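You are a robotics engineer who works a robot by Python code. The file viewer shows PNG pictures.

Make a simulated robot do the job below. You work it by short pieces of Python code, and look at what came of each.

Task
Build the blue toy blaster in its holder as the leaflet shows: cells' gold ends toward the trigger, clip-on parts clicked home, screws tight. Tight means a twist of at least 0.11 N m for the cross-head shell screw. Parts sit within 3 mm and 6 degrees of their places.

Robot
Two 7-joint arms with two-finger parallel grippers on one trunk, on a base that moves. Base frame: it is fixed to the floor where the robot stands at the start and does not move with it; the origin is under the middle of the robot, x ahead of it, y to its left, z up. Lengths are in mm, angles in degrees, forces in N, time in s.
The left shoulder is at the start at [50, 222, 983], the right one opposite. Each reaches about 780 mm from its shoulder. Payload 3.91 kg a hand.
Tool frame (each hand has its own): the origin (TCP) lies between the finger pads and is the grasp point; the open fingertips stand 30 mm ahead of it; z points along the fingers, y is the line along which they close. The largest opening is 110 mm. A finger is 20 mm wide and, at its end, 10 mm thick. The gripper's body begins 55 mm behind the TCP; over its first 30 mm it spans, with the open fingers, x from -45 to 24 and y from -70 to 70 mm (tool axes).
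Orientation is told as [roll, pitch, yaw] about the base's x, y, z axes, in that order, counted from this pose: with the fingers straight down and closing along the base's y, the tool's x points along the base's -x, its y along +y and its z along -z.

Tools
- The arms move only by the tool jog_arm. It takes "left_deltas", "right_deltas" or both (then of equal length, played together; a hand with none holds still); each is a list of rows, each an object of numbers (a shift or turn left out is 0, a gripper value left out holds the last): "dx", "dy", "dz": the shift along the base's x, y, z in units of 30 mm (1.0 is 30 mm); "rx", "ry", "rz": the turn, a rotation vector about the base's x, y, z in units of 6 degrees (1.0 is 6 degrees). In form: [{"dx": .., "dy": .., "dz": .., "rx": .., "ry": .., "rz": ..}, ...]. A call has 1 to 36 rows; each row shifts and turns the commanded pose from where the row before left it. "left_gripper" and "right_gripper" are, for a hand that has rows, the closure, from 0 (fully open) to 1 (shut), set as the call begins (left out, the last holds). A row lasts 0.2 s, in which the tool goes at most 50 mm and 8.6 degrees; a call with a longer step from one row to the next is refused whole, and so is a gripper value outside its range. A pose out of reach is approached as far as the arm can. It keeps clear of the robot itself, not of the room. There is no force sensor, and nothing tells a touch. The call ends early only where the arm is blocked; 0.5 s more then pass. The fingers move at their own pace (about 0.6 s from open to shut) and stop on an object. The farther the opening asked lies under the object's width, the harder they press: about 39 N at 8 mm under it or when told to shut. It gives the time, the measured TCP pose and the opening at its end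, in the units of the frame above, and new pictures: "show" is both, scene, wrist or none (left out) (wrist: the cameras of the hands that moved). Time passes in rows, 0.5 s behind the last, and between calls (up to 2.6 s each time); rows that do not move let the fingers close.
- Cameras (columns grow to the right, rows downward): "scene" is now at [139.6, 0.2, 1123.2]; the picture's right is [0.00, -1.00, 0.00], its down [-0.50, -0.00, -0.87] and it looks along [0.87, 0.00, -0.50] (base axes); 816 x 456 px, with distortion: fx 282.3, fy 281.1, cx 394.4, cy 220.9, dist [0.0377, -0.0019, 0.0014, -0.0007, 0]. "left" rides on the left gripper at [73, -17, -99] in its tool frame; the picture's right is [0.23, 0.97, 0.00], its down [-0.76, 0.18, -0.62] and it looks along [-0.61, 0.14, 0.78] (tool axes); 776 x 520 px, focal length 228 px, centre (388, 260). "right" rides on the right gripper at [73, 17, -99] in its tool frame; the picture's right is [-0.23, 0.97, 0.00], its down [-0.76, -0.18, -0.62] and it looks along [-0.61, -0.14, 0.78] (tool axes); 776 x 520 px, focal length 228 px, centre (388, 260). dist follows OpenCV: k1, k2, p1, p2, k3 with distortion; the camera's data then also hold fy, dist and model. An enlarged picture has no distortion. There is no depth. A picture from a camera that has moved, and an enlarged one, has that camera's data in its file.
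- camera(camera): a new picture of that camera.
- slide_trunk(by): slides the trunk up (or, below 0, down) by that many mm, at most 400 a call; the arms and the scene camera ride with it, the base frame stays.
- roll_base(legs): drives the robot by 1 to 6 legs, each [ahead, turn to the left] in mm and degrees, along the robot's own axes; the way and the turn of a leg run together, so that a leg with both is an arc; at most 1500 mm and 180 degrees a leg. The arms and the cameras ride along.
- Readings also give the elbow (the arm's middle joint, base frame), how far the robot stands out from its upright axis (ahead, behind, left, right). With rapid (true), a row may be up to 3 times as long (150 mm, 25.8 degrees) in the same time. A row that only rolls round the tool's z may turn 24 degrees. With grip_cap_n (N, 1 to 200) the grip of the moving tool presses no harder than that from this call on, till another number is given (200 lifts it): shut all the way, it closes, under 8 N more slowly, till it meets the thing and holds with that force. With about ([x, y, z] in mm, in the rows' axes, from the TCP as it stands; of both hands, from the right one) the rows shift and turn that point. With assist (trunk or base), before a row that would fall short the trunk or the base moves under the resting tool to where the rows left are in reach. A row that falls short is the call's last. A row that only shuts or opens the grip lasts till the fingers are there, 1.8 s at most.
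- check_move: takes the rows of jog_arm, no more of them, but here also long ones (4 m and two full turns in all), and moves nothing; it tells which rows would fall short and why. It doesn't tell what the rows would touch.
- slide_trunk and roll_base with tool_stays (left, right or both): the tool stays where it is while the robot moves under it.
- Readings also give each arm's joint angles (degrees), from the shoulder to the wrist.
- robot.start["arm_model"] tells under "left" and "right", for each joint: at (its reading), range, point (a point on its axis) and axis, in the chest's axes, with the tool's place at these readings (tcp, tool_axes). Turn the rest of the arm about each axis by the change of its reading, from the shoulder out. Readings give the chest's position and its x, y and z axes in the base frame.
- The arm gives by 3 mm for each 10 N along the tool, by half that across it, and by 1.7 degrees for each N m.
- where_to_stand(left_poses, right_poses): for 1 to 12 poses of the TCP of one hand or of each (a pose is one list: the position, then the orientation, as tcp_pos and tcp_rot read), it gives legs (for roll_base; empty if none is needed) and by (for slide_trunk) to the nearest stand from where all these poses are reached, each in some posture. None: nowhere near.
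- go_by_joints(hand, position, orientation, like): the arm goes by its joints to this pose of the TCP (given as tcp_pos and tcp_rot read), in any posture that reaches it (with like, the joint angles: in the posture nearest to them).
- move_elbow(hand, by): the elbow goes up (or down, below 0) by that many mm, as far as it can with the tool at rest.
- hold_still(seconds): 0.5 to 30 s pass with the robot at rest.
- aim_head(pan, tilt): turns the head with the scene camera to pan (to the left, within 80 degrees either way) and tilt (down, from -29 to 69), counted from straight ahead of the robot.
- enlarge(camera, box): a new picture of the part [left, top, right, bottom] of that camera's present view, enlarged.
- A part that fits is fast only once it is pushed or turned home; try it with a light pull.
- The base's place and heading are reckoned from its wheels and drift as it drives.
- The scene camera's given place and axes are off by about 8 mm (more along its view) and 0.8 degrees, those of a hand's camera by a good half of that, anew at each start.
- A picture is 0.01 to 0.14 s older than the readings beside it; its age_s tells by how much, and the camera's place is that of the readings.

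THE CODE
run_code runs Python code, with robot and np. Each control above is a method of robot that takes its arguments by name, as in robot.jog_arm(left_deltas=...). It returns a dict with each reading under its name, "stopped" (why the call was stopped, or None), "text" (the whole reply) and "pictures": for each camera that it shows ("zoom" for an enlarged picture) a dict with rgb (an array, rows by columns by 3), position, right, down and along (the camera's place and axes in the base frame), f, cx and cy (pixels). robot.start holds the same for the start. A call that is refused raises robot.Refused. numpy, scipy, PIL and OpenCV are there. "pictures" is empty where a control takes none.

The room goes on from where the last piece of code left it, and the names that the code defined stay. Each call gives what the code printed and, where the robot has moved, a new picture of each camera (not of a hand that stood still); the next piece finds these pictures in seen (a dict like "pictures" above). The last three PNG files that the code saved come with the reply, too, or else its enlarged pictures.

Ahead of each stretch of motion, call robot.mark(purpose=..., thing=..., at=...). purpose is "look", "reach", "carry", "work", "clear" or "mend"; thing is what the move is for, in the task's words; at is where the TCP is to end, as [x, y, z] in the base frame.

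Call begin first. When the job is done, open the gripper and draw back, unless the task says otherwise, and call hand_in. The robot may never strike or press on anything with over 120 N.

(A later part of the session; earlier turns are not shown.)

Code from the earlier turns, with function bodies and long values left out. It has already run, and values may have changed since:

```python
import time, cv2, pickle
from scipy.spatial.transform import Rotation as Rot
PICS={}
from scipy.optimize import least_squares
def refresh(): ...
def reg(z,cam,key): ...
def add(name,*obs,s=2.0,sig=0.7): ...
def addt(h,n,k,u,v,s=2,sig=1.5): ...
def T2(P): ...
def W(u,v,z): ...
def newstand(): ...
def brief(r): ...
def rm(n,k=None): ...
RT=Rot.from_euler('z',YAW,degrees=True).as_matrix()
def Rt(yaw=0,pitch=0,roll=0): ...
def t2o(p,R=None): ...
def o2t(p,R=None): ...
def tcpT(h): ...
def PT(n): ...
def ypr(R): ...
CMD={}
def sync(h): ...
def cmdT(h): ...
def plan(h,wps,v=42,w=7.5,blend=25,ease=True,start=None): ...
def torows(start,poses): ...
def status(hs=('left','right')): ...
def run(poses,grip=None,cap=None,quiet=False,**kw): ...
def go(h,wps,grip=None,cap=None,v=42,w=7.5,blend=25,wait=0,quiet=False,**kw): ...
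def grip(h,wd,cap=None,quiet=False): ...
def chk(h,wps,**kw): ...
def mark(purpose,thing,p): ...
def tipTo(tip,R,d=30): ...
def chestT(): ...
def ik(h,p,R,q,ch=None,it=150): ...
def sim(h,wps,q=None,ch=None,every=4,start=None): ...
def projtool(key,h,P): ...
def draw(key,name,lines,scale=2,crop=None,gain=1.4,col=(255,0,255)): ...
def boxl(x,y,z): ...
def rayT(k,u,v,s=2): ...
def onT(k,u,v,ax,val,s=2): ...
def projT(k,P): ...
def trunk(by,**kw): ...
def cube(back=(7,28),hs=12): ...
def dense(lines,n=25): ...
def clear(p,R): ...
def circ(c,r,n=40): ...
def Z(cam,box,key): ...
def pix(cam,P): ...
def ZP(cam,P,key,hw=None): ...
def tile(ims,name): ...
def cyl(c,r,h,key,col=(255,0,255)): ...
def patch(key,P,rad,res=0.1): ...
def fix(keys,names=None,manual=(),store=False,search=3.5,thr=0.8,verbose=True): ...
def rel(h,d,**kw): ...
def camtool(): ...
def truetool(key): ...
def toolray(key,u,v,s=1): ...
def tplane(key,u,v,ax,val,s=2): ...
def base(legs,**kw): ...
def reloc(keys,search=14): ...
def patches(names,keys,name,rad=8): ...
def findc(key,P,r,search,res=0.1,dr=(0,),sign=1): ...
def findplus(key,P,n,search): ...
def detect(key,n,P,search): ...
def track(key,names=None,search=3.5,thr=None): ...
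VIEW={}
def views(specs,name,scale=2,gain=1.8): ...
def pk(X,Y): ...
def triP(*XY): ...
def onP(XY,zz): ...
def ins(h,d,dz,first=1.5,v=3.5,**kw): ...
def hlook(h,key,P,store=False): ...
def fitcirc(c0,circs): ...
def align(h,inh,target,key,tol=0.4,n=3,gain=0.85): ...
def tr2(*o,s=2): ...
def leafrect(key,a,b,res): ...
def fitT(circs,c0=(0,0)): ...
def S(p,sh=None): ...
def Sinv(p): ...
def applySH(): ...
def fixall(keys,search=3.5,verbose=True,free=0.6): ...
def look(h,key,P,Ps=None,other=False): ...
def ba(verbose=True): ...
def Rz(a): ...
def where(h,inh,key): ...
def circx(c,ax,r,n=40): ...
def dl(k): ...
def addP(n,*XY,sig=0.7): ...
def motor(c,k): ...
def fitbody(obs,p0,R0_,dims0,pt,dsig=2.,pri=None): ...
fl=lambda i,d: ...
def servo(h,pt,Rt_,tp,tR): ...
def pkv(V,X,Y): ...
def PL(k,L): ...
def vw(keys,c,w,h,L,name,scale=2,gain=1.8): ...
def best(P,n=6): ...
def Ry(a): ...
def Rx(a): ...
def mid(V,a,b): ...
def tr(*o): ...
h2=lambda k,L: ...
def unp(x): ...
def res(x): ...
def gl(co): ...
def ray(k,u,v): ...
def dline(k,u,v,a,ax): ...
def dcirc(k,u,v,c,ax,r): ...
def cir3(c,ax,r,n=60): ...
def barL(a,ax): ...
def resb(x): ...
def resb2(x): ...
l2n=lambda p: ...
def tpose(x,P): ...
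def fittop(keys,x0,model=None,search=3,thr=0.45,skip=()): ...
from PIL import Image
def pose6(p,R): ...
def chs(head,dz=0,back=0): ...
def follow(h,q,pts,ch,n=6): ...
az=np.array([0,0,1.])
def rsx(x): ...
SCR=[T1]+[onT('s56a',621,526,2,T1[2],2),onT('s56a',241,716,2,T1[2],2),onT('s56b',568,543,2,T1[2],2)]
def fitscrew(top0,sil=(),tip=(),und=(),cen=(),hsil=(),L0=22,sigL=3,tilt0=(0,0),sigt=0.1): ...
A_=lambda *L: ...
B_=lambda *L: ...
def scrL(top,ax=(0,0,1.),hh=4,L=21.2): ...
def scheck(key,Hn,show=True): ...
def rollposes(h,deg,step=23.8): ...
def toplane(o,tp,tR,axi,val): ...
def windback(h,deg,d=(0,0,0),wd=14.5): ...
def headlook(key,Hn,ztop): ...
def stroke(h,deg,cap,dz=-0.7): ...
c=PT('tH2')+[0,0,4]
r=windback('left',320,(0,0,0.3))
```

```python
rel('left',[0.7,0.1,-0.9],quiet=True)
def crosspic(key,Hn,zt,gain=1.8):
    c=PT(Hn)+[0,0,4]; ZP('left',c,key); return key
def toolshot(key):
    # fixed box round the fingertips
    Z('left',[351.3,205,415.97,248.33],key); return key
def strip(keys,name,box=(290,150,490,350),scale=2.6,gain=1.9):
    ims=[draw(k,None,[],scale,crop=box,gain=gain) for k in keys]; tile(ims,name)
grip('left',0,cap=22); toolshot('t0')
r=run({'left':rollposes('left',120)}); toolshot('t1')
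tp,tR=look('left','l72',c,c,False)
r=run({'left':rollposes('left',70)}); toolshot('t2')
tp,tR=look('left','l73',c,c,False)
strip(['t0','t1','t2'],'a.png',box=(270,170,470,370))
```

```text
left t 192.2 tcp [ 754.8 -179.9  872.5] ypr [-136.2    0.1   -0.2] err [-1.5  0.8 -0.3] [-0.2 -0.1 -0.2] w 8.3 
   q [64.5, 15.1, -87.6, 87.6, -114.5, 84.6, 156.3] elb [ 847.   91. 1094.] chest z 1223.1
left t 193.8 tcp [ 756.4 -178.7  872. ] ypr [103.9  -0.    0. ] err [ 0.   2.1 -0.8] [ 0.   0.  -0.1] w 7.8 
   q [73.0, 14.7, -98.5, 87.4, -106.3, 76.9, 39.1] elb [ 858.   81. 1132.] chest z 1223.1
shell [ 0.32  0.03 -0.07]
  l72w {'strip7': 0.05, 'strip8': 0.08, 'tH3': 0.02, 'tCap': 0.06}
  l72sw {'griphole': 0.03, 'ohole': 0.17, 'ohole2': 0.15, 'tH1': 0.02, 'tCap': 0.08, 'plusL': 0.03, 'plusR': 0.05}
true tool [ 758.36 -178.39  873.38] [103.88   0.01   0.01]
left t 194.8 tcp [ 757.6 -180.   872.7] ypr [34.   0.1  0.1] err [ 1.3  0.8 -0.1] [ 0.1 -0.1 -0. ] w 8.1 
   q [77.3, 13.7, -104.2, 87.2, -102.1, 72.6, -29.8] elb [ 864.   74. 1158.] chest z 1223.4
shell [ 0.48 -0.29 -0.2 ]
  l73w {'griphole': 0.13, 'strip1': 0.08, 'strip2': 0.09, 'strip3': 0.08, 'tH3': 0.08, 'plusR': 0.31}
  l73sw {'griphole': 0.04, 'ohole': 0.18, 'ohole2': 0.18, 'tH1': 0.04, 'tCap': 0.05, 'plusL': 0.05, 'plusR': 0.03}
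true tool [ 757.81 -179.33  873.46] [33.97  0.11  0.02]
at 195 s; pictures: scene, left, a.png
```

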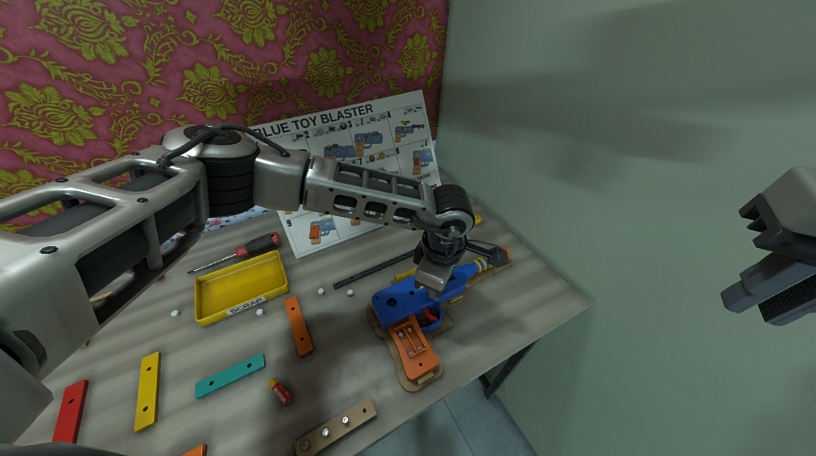

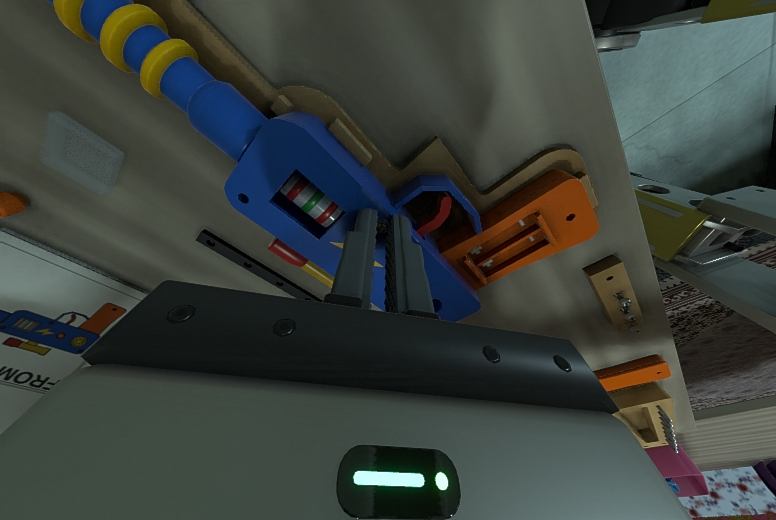

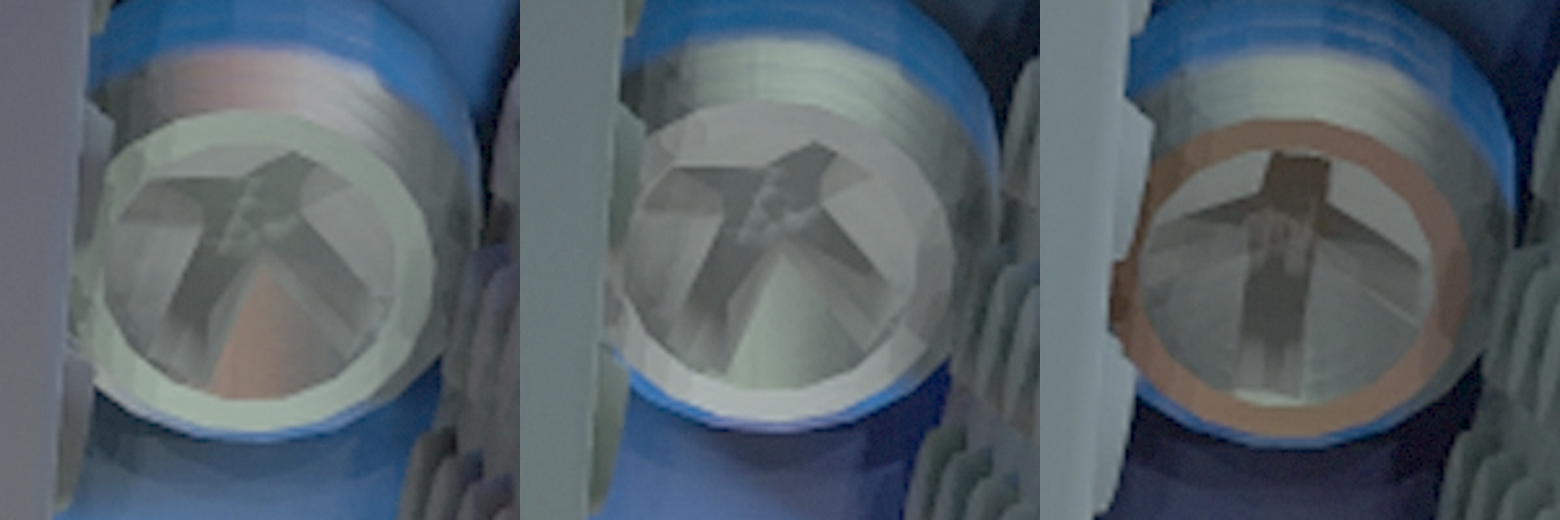

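```python
def snapset(cam,pts,tag):
    out=[]
    for i,P in enumerate(pts):
        uv=pix(cam,np.asarray(P,float))
        if not(20<uv[0]<756 and 15<uv[1]<505): continue
        ZP(cam,np.asarray(P,float),tag+str(i)); out.append((tag+str(i),np.asarray(P,float),PICS[tag+str(i)]['box']))
    return out
def springback(cam,before,tag):
    rows=[]
    for k,P,box in before:
        k2=k+tag; Z(cam,box,k2); uv=projT(k,P); x0=int(np.clip(uv[0]-110,0,776-220)); y0=int(np.clip(uv[1]-110,0,520-220))
        a,b=[cv2.GaussianBlur(PICS[q]['rgb'].astype(np.float32).mean(2),(0,0),1.2) for q in (k,k2)]
        T_=a[y0:y0+220,x0:x0+220]; M=np.float32([[1,0,x0],[0,1,y0]])
        try: cc,M=cv2.findTransformECC(T_,b,M,cv2.MOTION_TRANSLATION,(3,200,1e-6),None,1)
        except Exception as e: continue
        rows.append((k,P,M[:,2]-[x0,y0],cc))
    tp,tR=truetool(before[0][0])
    def rs(x):
        Rm=Rot.from_rotvec(x[3:]).as_matrix(); o=[]
        for k,P,d,cc in rows: o+=list(projT(k,Rm.T@(P-tp-x[:3])+tp)-projT(k,P)-d)
        return np.array(o)
    s_=least_squares(rs,np.zeros(6),x_scale=[1,1,1,.005,.005,.005],loss='soft_l1',f_scale=0.3)
    print('hand moved',np.round(s_.x[:3],2),'turned',np.round(np.degrees(s_.x[3:]),3),'res',np.round(s_.fun,2),[round(r_[3],3) for r_ in rows]); return s_.x
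STAT=[PT('strip1'),PT('strip2'),PT('strip3'),[962.7,-368.3,812],[654.3,18.4,812],PT('ohole'),[781,-380,811],[700,-195,805],[640,-115,805],[875,-337,804]]
bf=snapset('left',STAT,'sb')
print([b[0] for b in bf])
grip('left',14.5)
x_=springback('left',bf,'o')
```

```text
['sb0', 'sb1', 'sb2', 'sb4', 'sb5', 'sb7', 'sb8', 'sb9']
left t 195.4 tcp [ 757.6 -180.   872.7] ypr [33.9  0.1  0.1] err [ 1.3  0.8 -0.1] [ 0.1 -0.1 -0.1] w 15.2 
   q [77.3, 13.7, -104.2, 87.2, -102.1, 72.6, -29.8] elb [ 864.   74. 1158.] chest z 1223.5
hand moved [ 0.03 -0.   -0.08] turned [ 0.06 -0.   -0.11] res [-2.04 -0.41 -1.34 -0.08 -0.17  0.6  -0.99  0.3   1.92 -1.48  0.24 -0.56  0.14  0.05  0.56  1.15] [1.0, 1.0, 1.0, 0.999, 1.0, 0.999, 0.999, 0.979]
at 195 s; pictures: scene, left, 793_zoom.png, 794_zoom.png, 795_zoom.png
```

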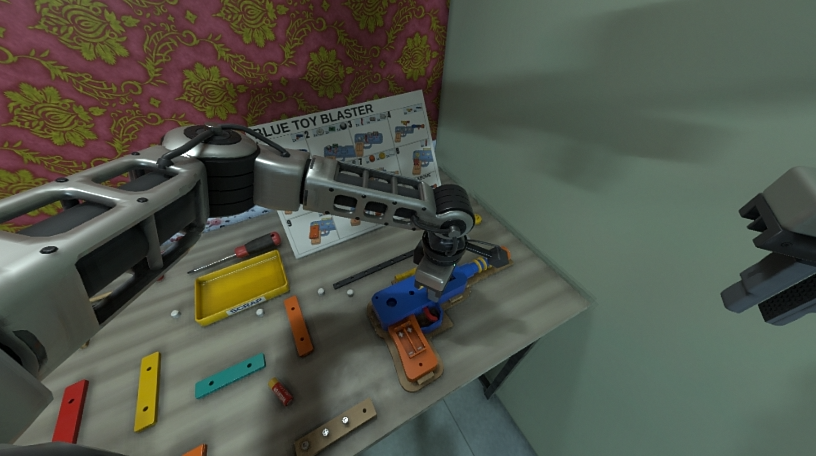

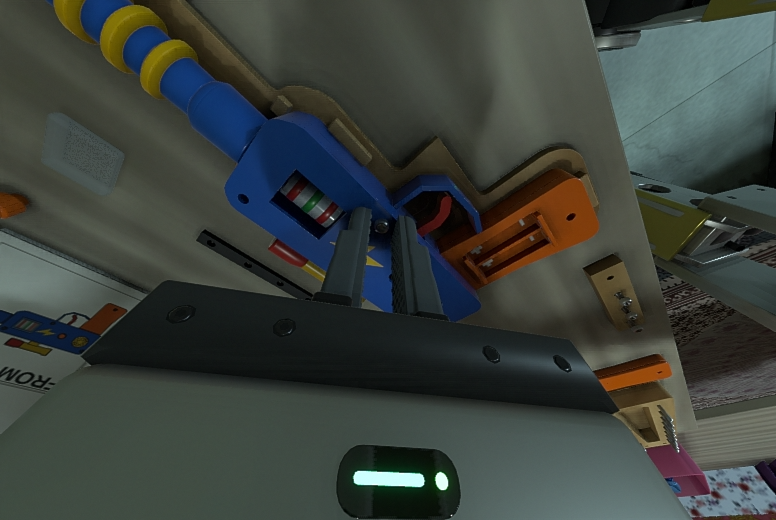

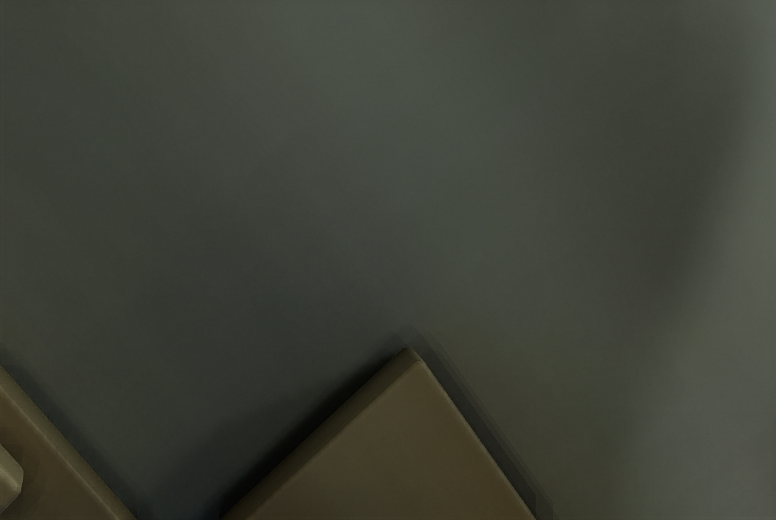

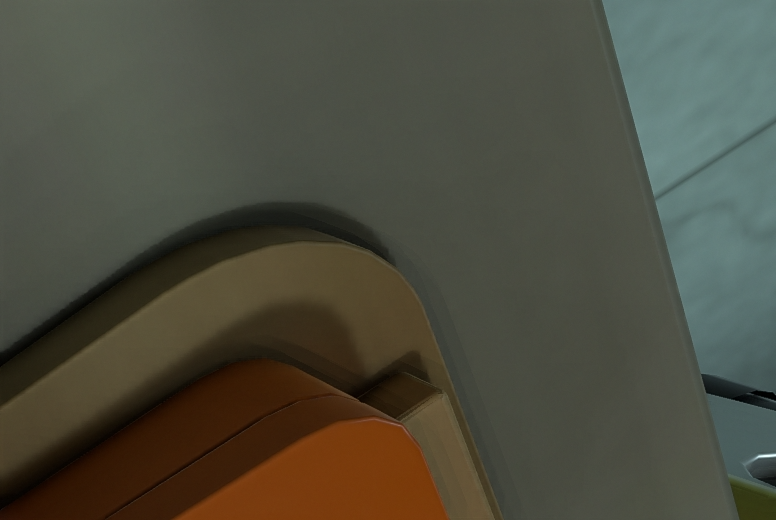

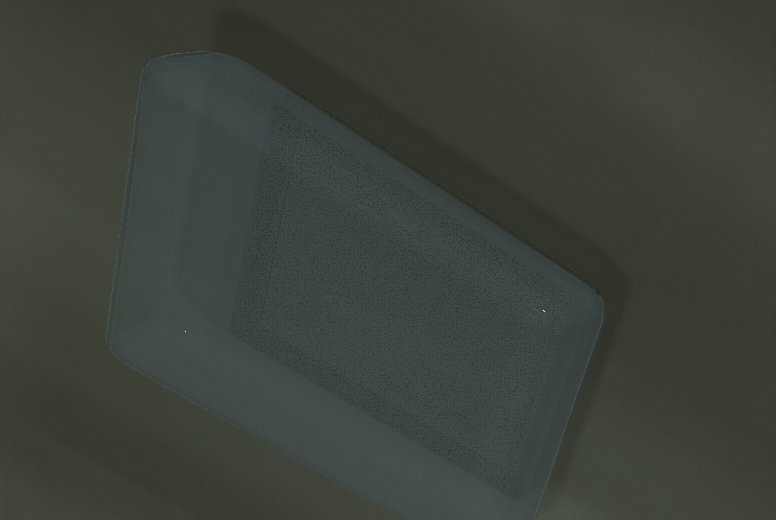

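```python
ims=[draw(k,None,[],0.5,gain=1.8) for k,P,b in bf]
W_=Image.new('RGB',(388*4,520))
for i,im in enumerate(ims): W_.paste(im,((i%4)*388,(i//4)*260))
W_.save('a.png')
for k,P,b in bf:
    a,b_=[(255*(PICS[q]['rgb'].astype(np.float32).mean(2)/255)**0.6).astype(np.uint8) for q in (k,k+'o')]
    a=cv2.GaussianBlur(a,(0,0),1.0); b_=cv2.GaussianBlur(b_,(0,0),1.0)
    f0=cv2.goodFeaturesToTrack(a,12,0.15,30,blockSize=15)
    f1,st_,er=cv2.calcOpticalFlowPyrLK(a,b_,f0,None,winSize=(41,41),maxLevel=2,criteria=(3,100,1e-3))
    print(k,[(int(p[0][0]),int(p[0][1]),np.round((q-p)[0],2).tolist()) for p,q in zip(f0,f1)][:7])
```

```text
sb0 [(301, 239, [2.359999895095825, 2.4200000762939453]), (407, 272, [2.369999885559082, 2.190000057220459]), (626, 398, [2.190000057220459, 1.4800000190734863]), (597, 378, [2.140000104904175, 1.4600000381469727]), (348, 172, [2.1700000762939453, 2.259999990463257]), (378, 244, [2.319999933242798, 2.2300000190734863]), (608, 12, [0.550000011920929, 2.4700000286102295])]
sb1 [(563, 103, [1.340000033378601, 1.8899999856948853]), (80, 110, [3.3399999141693115, 2.109999895095825]), (741, 261, [0.6899999976158142, 0.07999999821186066]), (762, 468, [1.5199999809265137, 0.18000000715255737]), (595, 380, [1.440000057220459, 0.6499999761581421]), (186, 142, [1.7799999713897705, 1.8899999856948853]), (405, 269, [1.5099999904632568, 1.440000057220459])]
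sb2 [(642, 364, [-54.650001525878906, -33.97999954223633]), (549, 148, [1.4800000190734863, 1.1399999856948853]), (569, 354, [2.0899999141693115, 0.3700000047683716]), (687, 311, [-59.86000061035156, -11.600000381469727]), (403, 267, [2.190000057220459, 1.0399999618530273]), (213, 156, [2.319999933242798, 1.6399999856948853]), (371, 251, [1.7799999713897705, 0.7799999713897705])]
sb4 [(376, 270, [2.950000047683716, -2.9100000858306885]), (520, 503, [3.950000047683716, -2.809999942779541]), (704, 339, [4.71999979019165, -3.4200000762939453]), (503, 422, [3.7200000286102295, -2.880000114440918]), (409, 256, [3.0299999713897705, -2.9700000286102295]), (746, 500, [5.699999809265137, -3.3299999237060547]), (738, 320, [5.679999828338623, -3.690000057220459])]
sb5 [(471, 279, [0.12999999523162842, -0.03999999910593033]), (110, 26, [55.88999938964844, 8.34000015258789]), (376, 196, [-0.18000000715255737, -0.10000000149011612]), (470, 242, [0.20000000298023224, 0.1599999964237213]), (444, 295, [0.029999999329447746, 0.009999999776482582]), (375, 229, [-0.10000000149011612, 0.1899999976158142]), (400, 269, [-0.23000000417232513, -0.0])]
sb7 [(14, 486, [-0.6899999976158142, 1.1299999952316284]), (417, 365, [-1.440000057220459, -1.409999966621399])]
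sb8 [(773, 402, [23.389999389648438, -3.740000009536743]), (708, 393, [1.5299999713897705, -4.800000190734863]), (657, 197, [1.649999976158142, -4.090000152587891]), (745, 473, [3.0299999713897705, -4.340000152587891]), (443, 401, [1.159999966621399, -3.009999990463257])]
sb9 [(540, 311, [-34.2400016784668, -13.8100004196167])]
at 195 s; pictures: a.png
```

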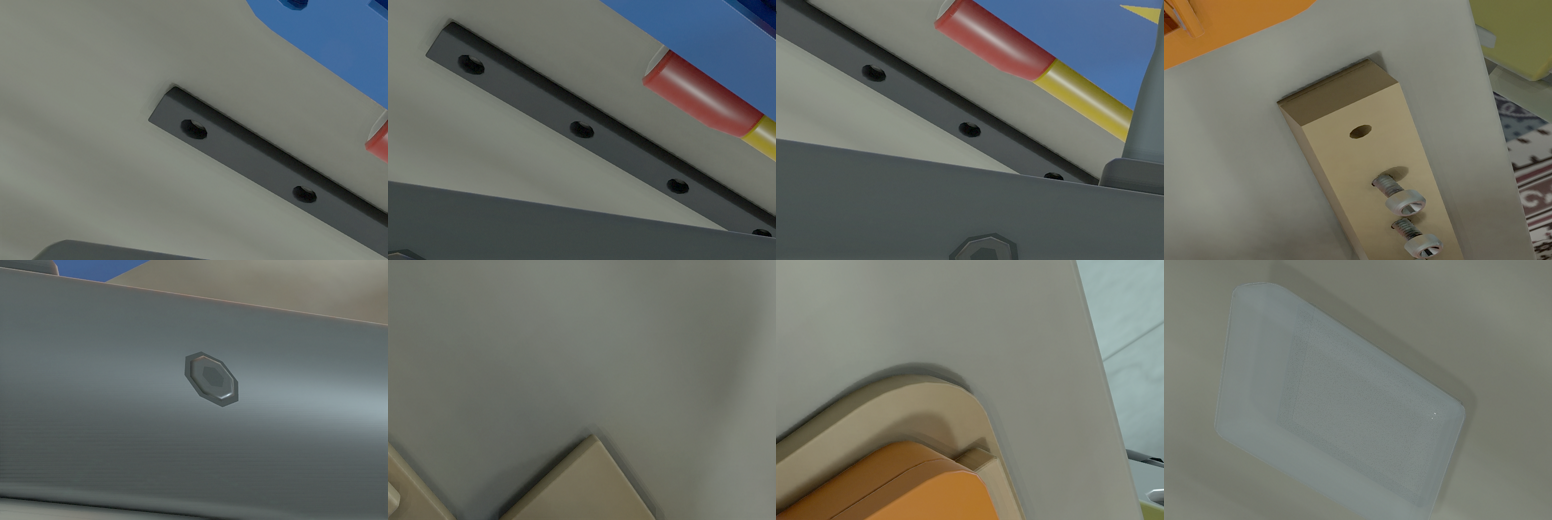

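```python
def lkpt(k,k2,uv,win=61):
    a,b_=[cv2.GaussianBlur((255*(PICS[q]['rgb'].astype(np.float32).mean(2)/255)**0.6).astype(np.uint8),(0,0),1.0) for q in (k,k2)]
    f0=np.float32(uv).reshape(-1,1,2); f1,st_,er=cv2.calcOpticalFlowPyrLK(a,b_,f0,None,winSize=(win,win),maxLevel=2,criteria=(3,100,1e-3)); return (f1-f0)[:,0]
def solve_sb(rows):
    tp,tR=truetool(rows[0][0])
    def rs(x):
        Rm=Rot.from_rotvec(x[3:]).as_matrix(); o=[]
        for k,P,d in rows: o+=list(projT(k,Rm.T@(P-tp-x[:3])+tp)-projT(k,P)-d)
        return np.array(o)
    s_=least_squares(rs,np.zeros(6),x_scale=[1,1,1,.005,.005,.005],loss='soft_l1',f_scale=0.3)
    print('hand moved',np.round(s_.x[:3],3).tolist(),'turned',[round(float(a),3) for a in np.degrees(s_.x[3:])],'res',np.round(s_.fun,2)); return s_.x
rows=[]
for k,uv,zz in [('sb0',(301,239),804),('sb0',(388,260),804),('sb0',(610,390),804),('sb1',(388,260),804),('sb1',(580,372),804),('sb4',(392,262),812),('sb4',(228,203),812),('sb4',(410,120),800.3),('sb7',(412,355),806),('sb8',(443,398),815)]:
    rows.append((k,onT(k,*uv,2,zz,1),lkpt(k,k+'o',[uv])[0]))
x_=solve_sb(rows)
```

```text
hand moved [-0.115, -0.053, -0.012] turned [0.058, -0.066, -0.161] res [ 0.15  0.02 -0.03 -0.06  0.04 -0.17 -0.2   0.07 -0.1   0.11 -0.   -0.08 -0.21  0.03  0.28 -0.06  0.09  0.11 -0.03 -0.02]
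at 195 s; pictures: none, as the robot has not moved
```

```python
grip('left',0,cap=35); toolshot('t3')
r=run({'left':rollposes('left',50,step=12.5)}); toolshot('t4')
tp,tR=look('left','l74',c,c,False)
strip(['t3','t4'],'a.png',box=(270,170,470,370))
FE=[(PT('strip1'),),(PT('strip2'),),(PT('strip3'),),(PT('strip7'),),(PT('strip8'),),(np.array([654.3,18.4,812]),),(PT('ohole'),),(PT('ohole2'),),(np.array([962.7,-368.3,815]),),(np.array([911,-407,813]),)]
FE=[f[0] for f in FE]+[rows[i][1] for i in (0,6,7,8,9)]
im=Image.fromarray(robot.camera(camera='left')['pictures']['left']['rgb'].astype(np.uint8)).resize((1552,1040))
from PIL import ImageDraw
dr=ImageDraw.Draw(im)
for i,P in enumerate(FE):
    uv=pix('left',P)*2; dr.ellipse([uv[0]-8,uv[1]-8,uv[0]+8,uv[1]+8],outline=(255,0,255)); dr.text((uv[0]+10,uv[1]),str(i),fill=(255,255,0))
im.save('b.png')
```

```text
left t 196.3 tcp [ 757.6 -180.   872.7] ypr [33.8  0.1  0.1] err [ 1.3  0.8 -0.1] [ 0.1 -0.1 -0.2] w 8.1 
   q [77.3, 13.7, -104.2, 87.2, -102.1, 72.6, -29.9] elb [ 864.   74. 1158.] chest z 1223.5
left t 197.8 tcp [ 757.3 -179.8  872.7] ypr [-16.1   0.2  -0.1] err [ 0.9  1.  -0.1] [-0.1 -0.2 -0.1] w 7.3 
   q [79.2, 13.2, -106.8, 87.3, -100.2, 70.5, -79.4] elb [ 861.   70. 1161.] chest z 1223.5
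shell [ 0.01 -0.05 -0.52]
  l74w {'strip7': 0.11, 'strip8': 0.05, 'tH1': 0.01, 'tH3': 0.08, 'tCap': 0.04, 'plusL': 0.05, 'plusR': 0.08}
  l74sw {'griphole': 0.02, 'ohole': 0.12, 'ohole2': 0.1, 'tH1': 0.06, 'tCap': 0.03, 'plusL': 0.06, 'plusR': 0.06}
true tool [ 757.16 -178.65  873.25] [-16.18  -0.01  -0.01]
at 198 s; pictures: scene, left, a.png, b.png
```

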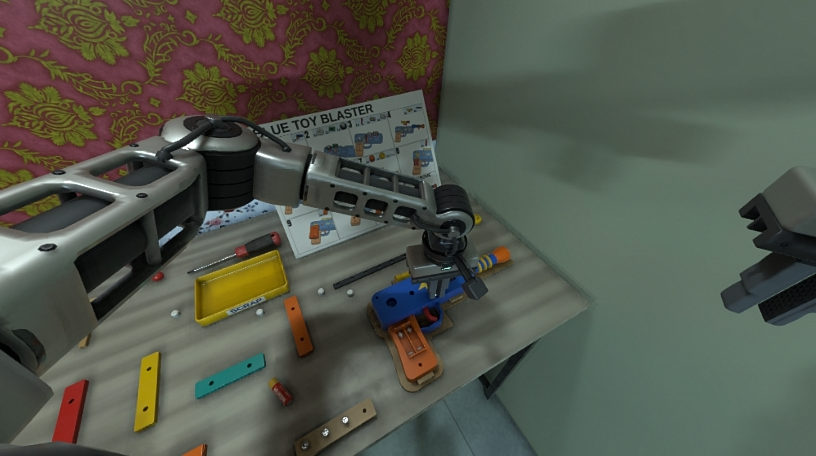

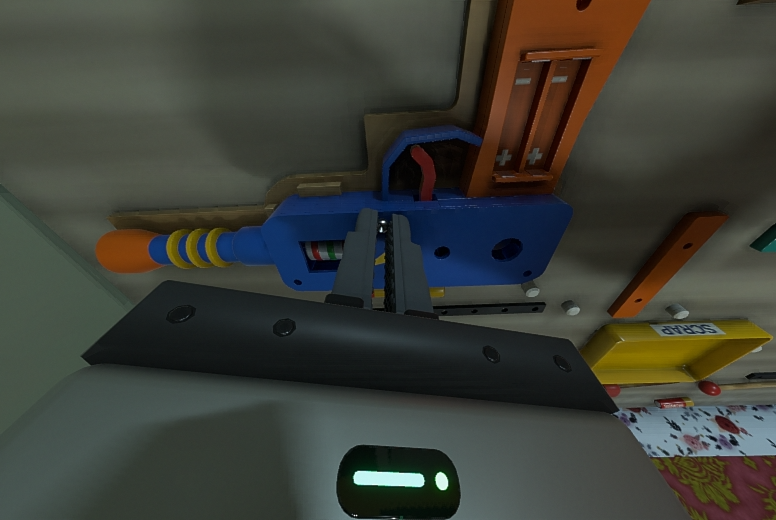

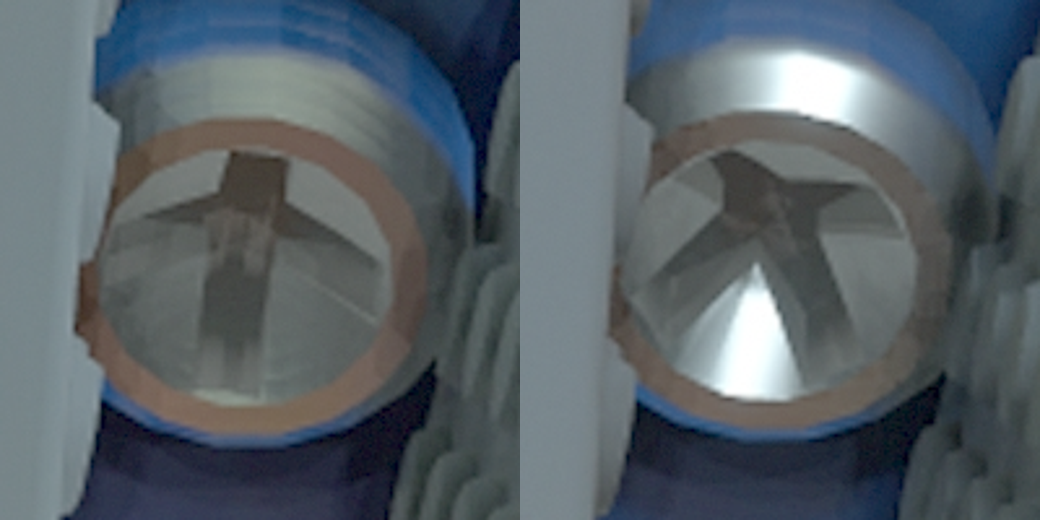

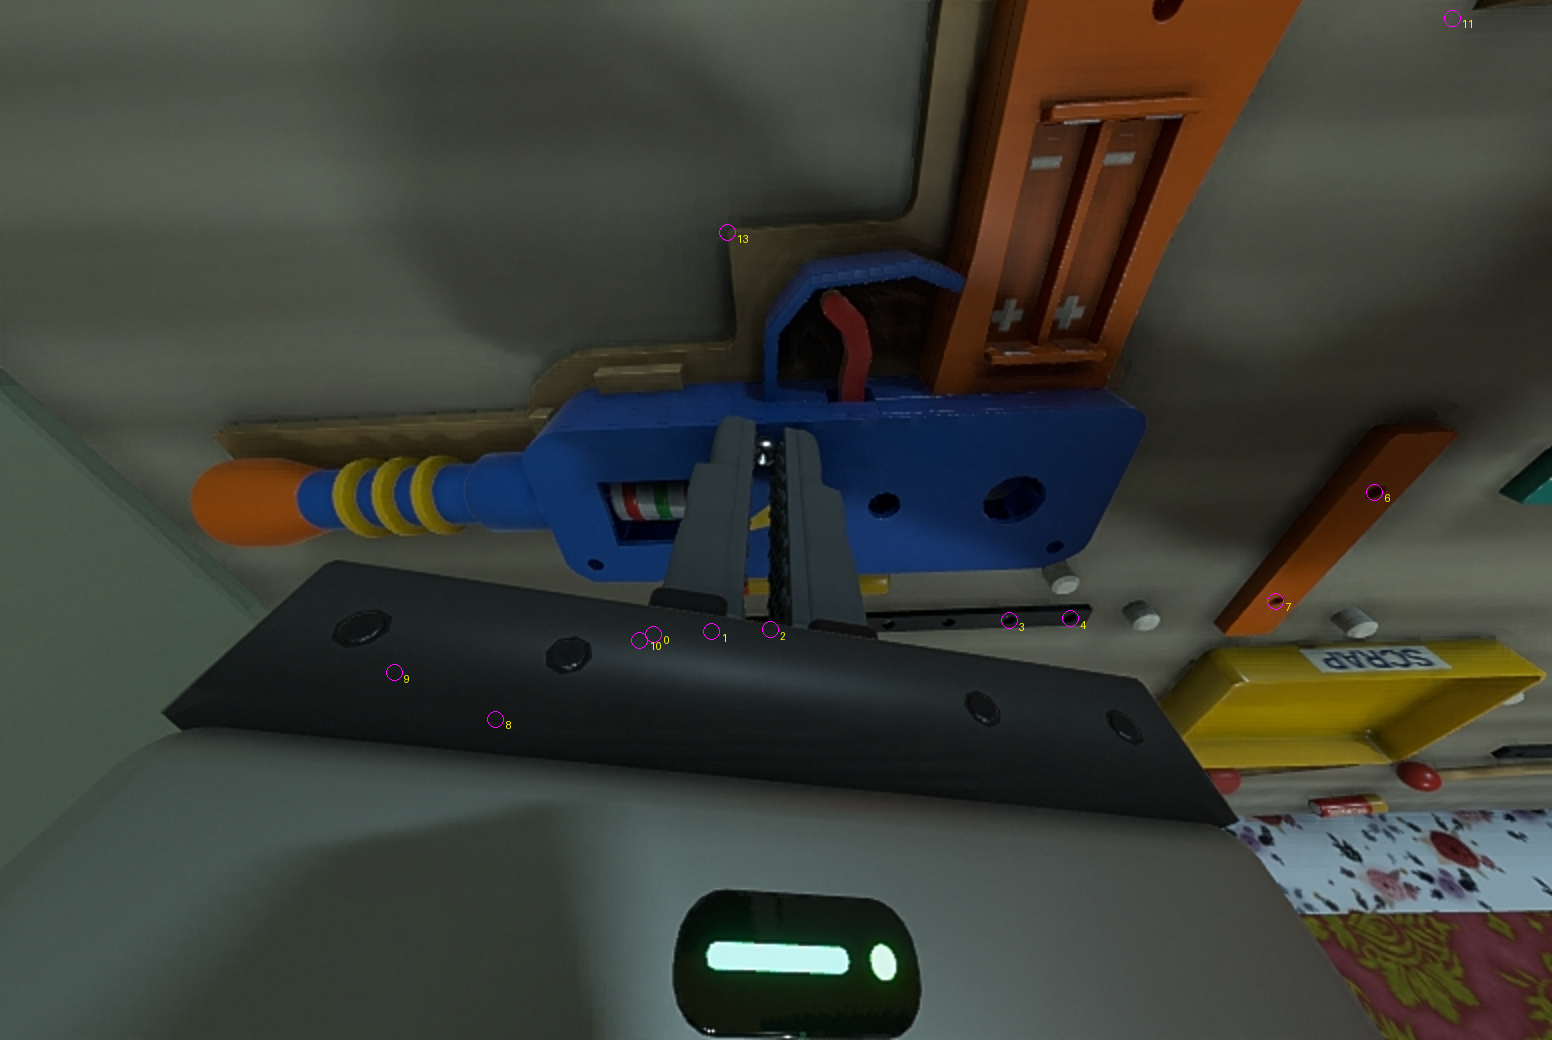

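```python
Z('left',[0,0,776,520],'l74f')
def sb_before(tag,pts):
    out=[]
    for i,P in enumerate(pts):
        k=tag+str(i); ZP('left',np.asarray(P,float),k); out.append((k,np.asarray(P,float)))
    return out
def sb_after(bf,tag='o'):
    rows=[]
    for k,P in bf:
        Z('left',PICS[k]['box'],k+tag); rows.append((k,P,lkpt(k,k+tag,[projT(k,P)],win=81)[0]))
    return solve_sb(rows)
f_=lambda x,y,ax,v:onT('l74f',x,y,ax,v,2)
pts=[FE[3],FE[4],FE[6],FE[7],FE[13],f_(220,437,2,809),f_(1375,658,2,815),f_(1452,850,0,1215),f_(912,215,2,806),f_(1140,615,2,808)]
bf=sb_before('sc',pts)
grip('left',14.5)
x_=sb_after(bf)
tp,tR=headlook('l75','tH2',846.3)
```

```text
left t 198.4 tcp [ 757.  -181.9  872.8] ypr [-16.1   0.2  -0.1] err [ 0.7 -1.1  0. ] [-0.1 -0.2 -0.1] w 14.5 
   q [79.2, 13.1, -106.8, 87.1, -100.2, 70.6, -79.4] elb [ 864.   70. 1163.] chest z 1223.5
hand moved [-0.463, -0.968, 0.209] turned [-0.042, -0.087, 0.039] res [-0.03 -0.89  0.   -0.8   0.32  0.23 -0.32 -0.1   0.57 -0.1  -0.2  -0.08 -0.18 -0.08  0.17  0.02 -0.62  1.32  0.96  0.33]
shell [-0.19 -0.12 -0.47]
  l75w {'strip7': 0.09, 'strip8': 0.06, 'tH1': 0.04, 'tH3': 0.04, 'tCap': 0.08, 'plusL': 0.06, 'plusR': 0.09}
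  l75sw {'griphole': 0.03, 'ohole': 0.11, 'ohole2': 0.11, 'tH1': 0.02, 'tCap': 0.02, 'plusL': 0.03, 'plusR': 0.03}
  l75ow {'strip1': 0.08, 'tH1': 0.13, 'tH3': 0.05, 'tCap': 0.09, 'plusR': 0.0}
true tool [ 756.69 -179.62  873.39] [-16.17   0.04  -0.02]
hole [ 757.44 -178.47  842.4 ] in tool [-0.37  1.32 27.09]
at 198 s; pictures: scene, left, a.png
```

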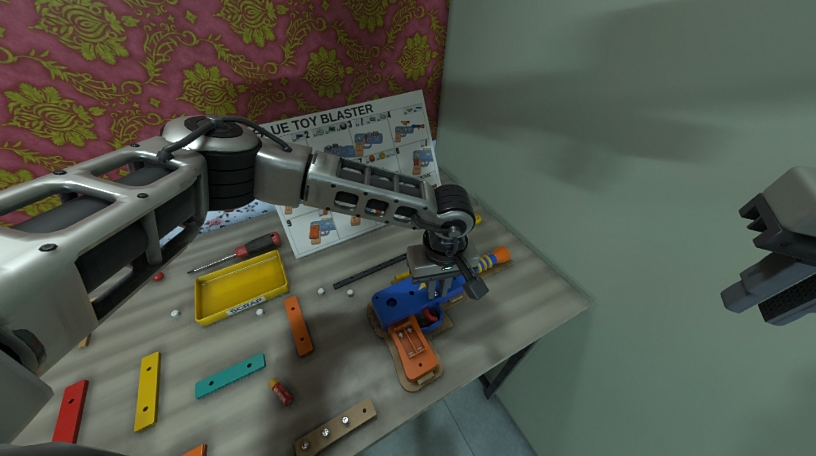

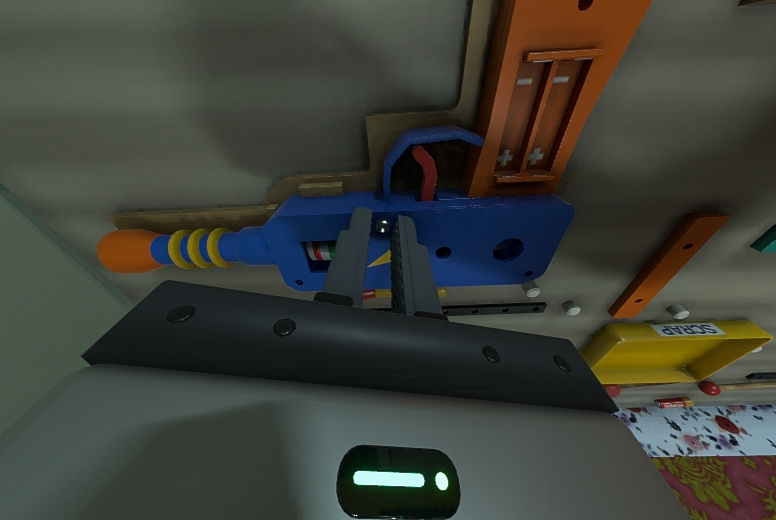

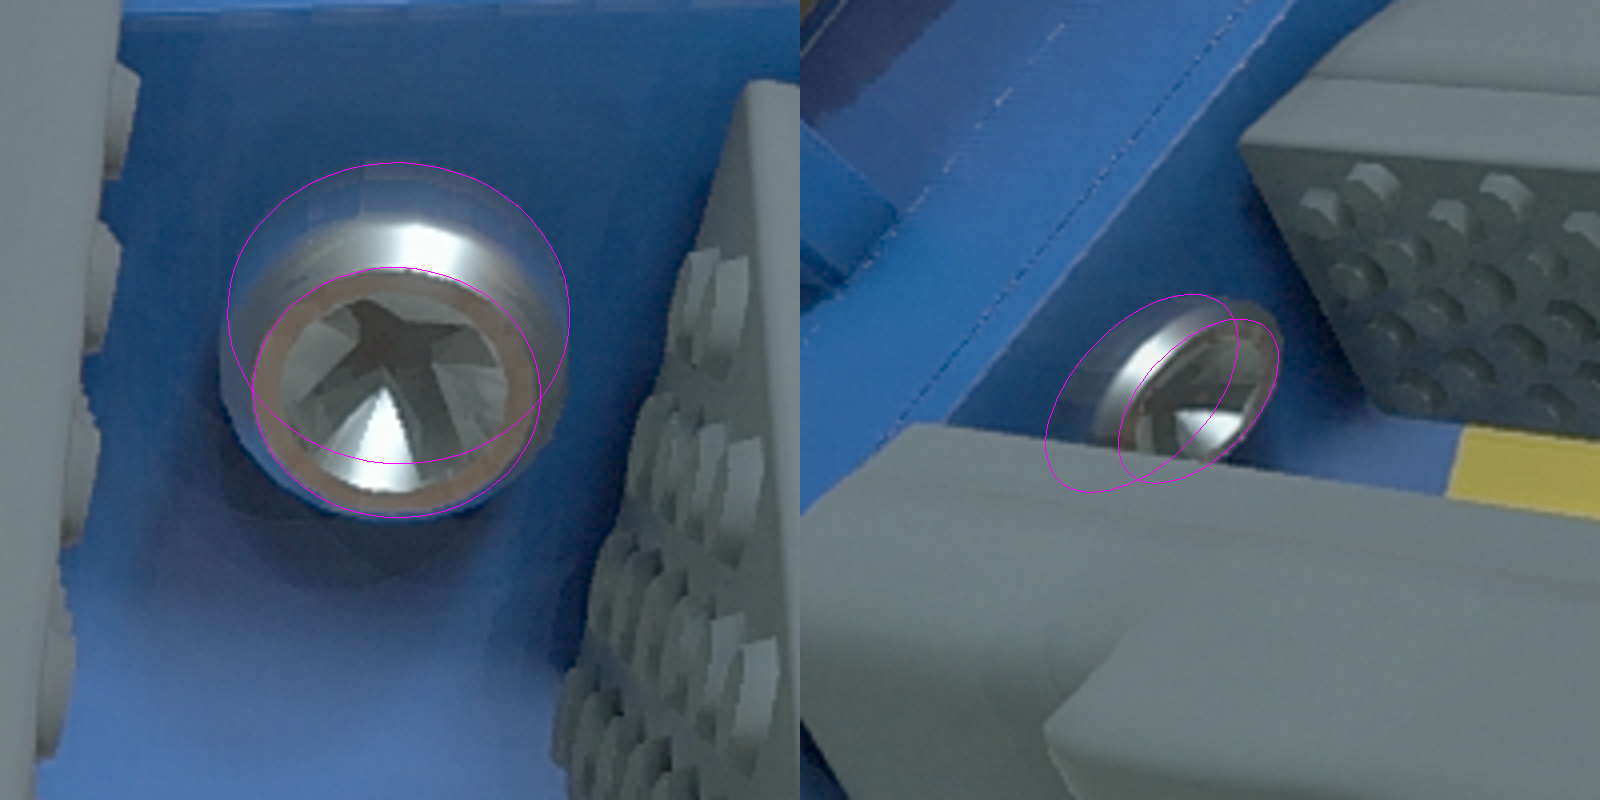

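```python
p0,R0c=cmdT('left')
Rp=Rt(90.4)
pg=np.array([652.8,46.4,849.4])
mark('clear','screw',p0+[0,0,14])
wps=[(p0+[0,0,16],R0c),(np.array([700,-60,893]),Rt(50)),(pg+[0,-4,20],Rp),(pg,Rp)]
print(chk('left',wps)['text'])
ps=plan('left',wps,v=38,w=8.4,blend=10); print(len(ps))
run({'left':ps[:1]},quiet=True) if False else None
mark('reach','screw',pg)
last=[t2o(pg+[0,0,4],Rp),t2o(pg,Rp)]
r=run({'left':ps[:-1]+last},grip={'left':19})
def picklook(key,T):
    Z('left',[130,0,630,335],key+'w'); fix(key+'w'); toolshot(key); tp,tR=truetool(key); print(tp,ypr(tR),'head in tool',tR.T@(T-tp))
    Lp=[np.array([projtool('left',q) for q in l]) for l in []]
    ref=[np.array([projT(key,tp+tR@q) for q in cir3([-0.6,0,zz],az,3.67)]) for zz in (26,)]
    views([(key,tp+tR@[0,0,26],400,300,ref)],'a.png',3); return tp,tR
tp,tR=picklook('l76',SCR[1]);VA=dict(VIEW)
```

```text
every row is in reach
every row is in reach
15
left t 201.9 tcp [655.4  45.2 848.9] ypr [90.2  0.1  0.1] err [ 2.6 -1.2 -0.5] [ 0.1 -0.1 -0.2] w 19.1 
   q [60.4, 39.5, -112.8, 136.4, -136.6, 81.2, 55.2] elb [ 876.  221. 1099.] chest z 1225.2
l76w fix [0. 0. 0.] [0. 0. 0.] {}
[656.    47.72 848.71] [90.26  0.2   0.08] head in tool [-0.33  1.89 24.32]
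at 202 s; pictures: scene, left, a.png
```

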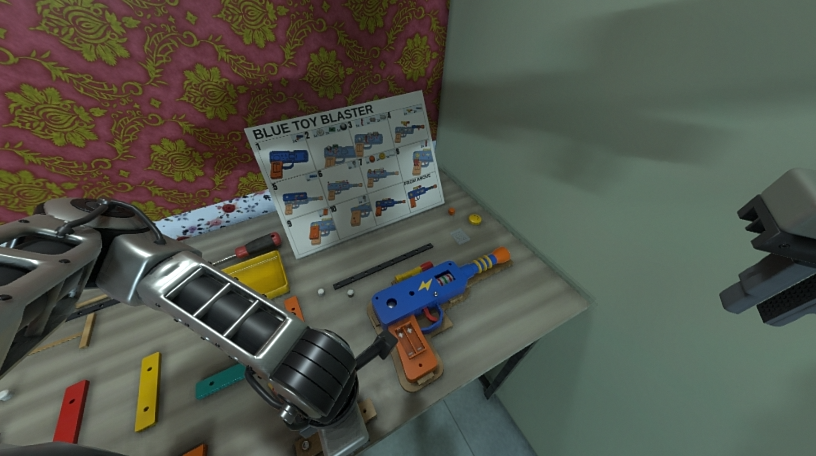

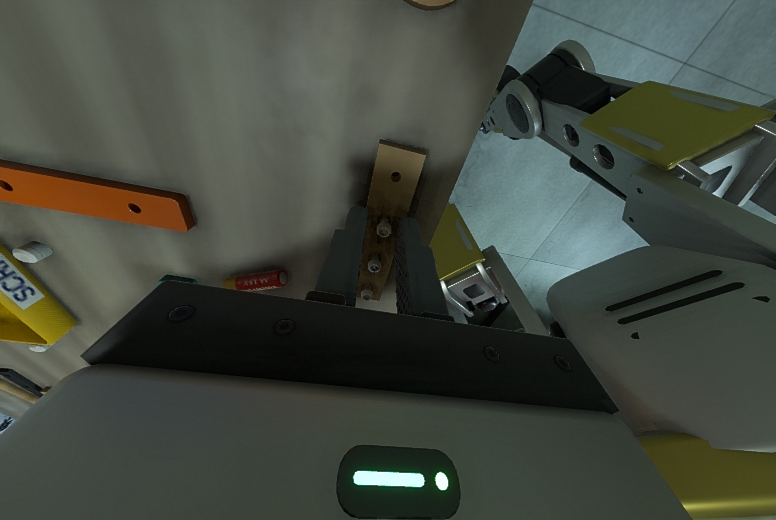

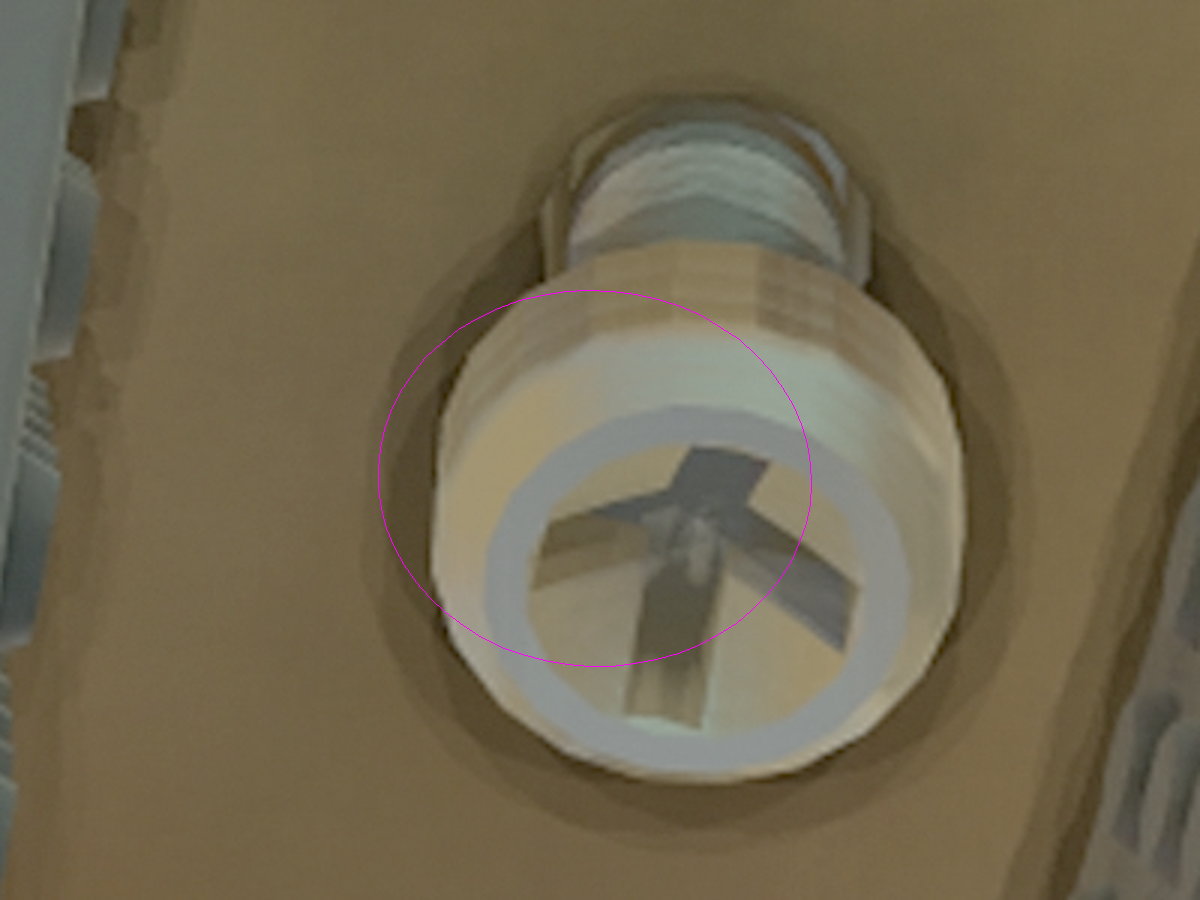

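```python
def solve_shift(obs):
    """obs: (key,u,v,P); gives the shift of the camera (table axes)"""
    def rs(x): return np.r_[np.concatenate([(projT(k,np.asarray(P)-x)-[u,v])*np.linalg.norm(RT@np.asarray(P)-PICS[k]['p'])/PICS[k]['f']/0.15 for k,u,v,P in obs]),x/1.5]
    s_=least_squares(rs,np.zeros(3)); print('shift',s_.x,'res',np.round(s_.fun[:-3],1)); return s_.x
Hb=np.array([654.35,18.4,811.9]); ZP('left',Hb,'l76h'); o_=findc('l76h',Hb,2.9,3,dr=(-0.2,0,0.2,0.4)); print(o_)
sh_=solve_shift([pkv(VA,696,590)+(SCR[1],),('l76h',*projT('l76h',Hb+[o_[1],o_[2],0]),Hb)])
print('head in tool',tR.T@(SCR[1]-tp-sh_))
```

```text
(0.6996996402740479, np.float64(-0.30000000000000004), np.float64(1.0), 2.9)
shift [ 0.17 -0.99  0.02] res [ 0.9  0.3 -0.8 -0.3]
head in tool [-1.32  2.06 24.34]
at 202 s; pictures: 874_zoom.png, 875_zoom.png
```

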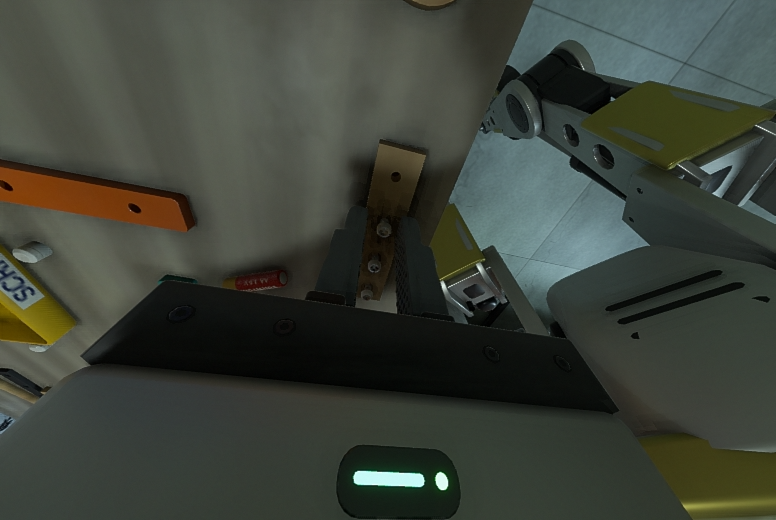

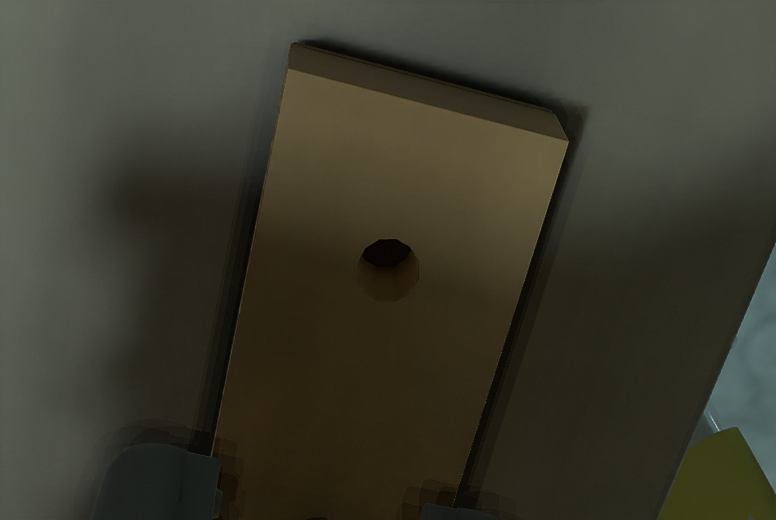

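```python
rel('left',[-1.9,0.6,1.4],quiet=True)
grip('left',0,cap=15)
tp,tR=picklook('l77',SCR[1]);VA=dict(VIEW)
```

```text
left t 203.5 tcp [652.6  48.3 850.1] ypr [90.2  0.2 -0.1] err [ 1.7  1.3 -0.7] [-0.1 -0.2 -0.2] w 7.9 
   q [60.2, 39.3, -112.8, 136.9, -136.8, 81.7, 55.7] elb [ 878.  219. 1096.] chest z 1225.2
l77w fix [0. 0. 0.] [0. 0. 0.] {}
[654.07  49.24 851.7 ] [90.07  0.25  0.02] head in tool [ 1.17 -0.01 27.33]
at 204 s; pictures: scene, left, a.png
```

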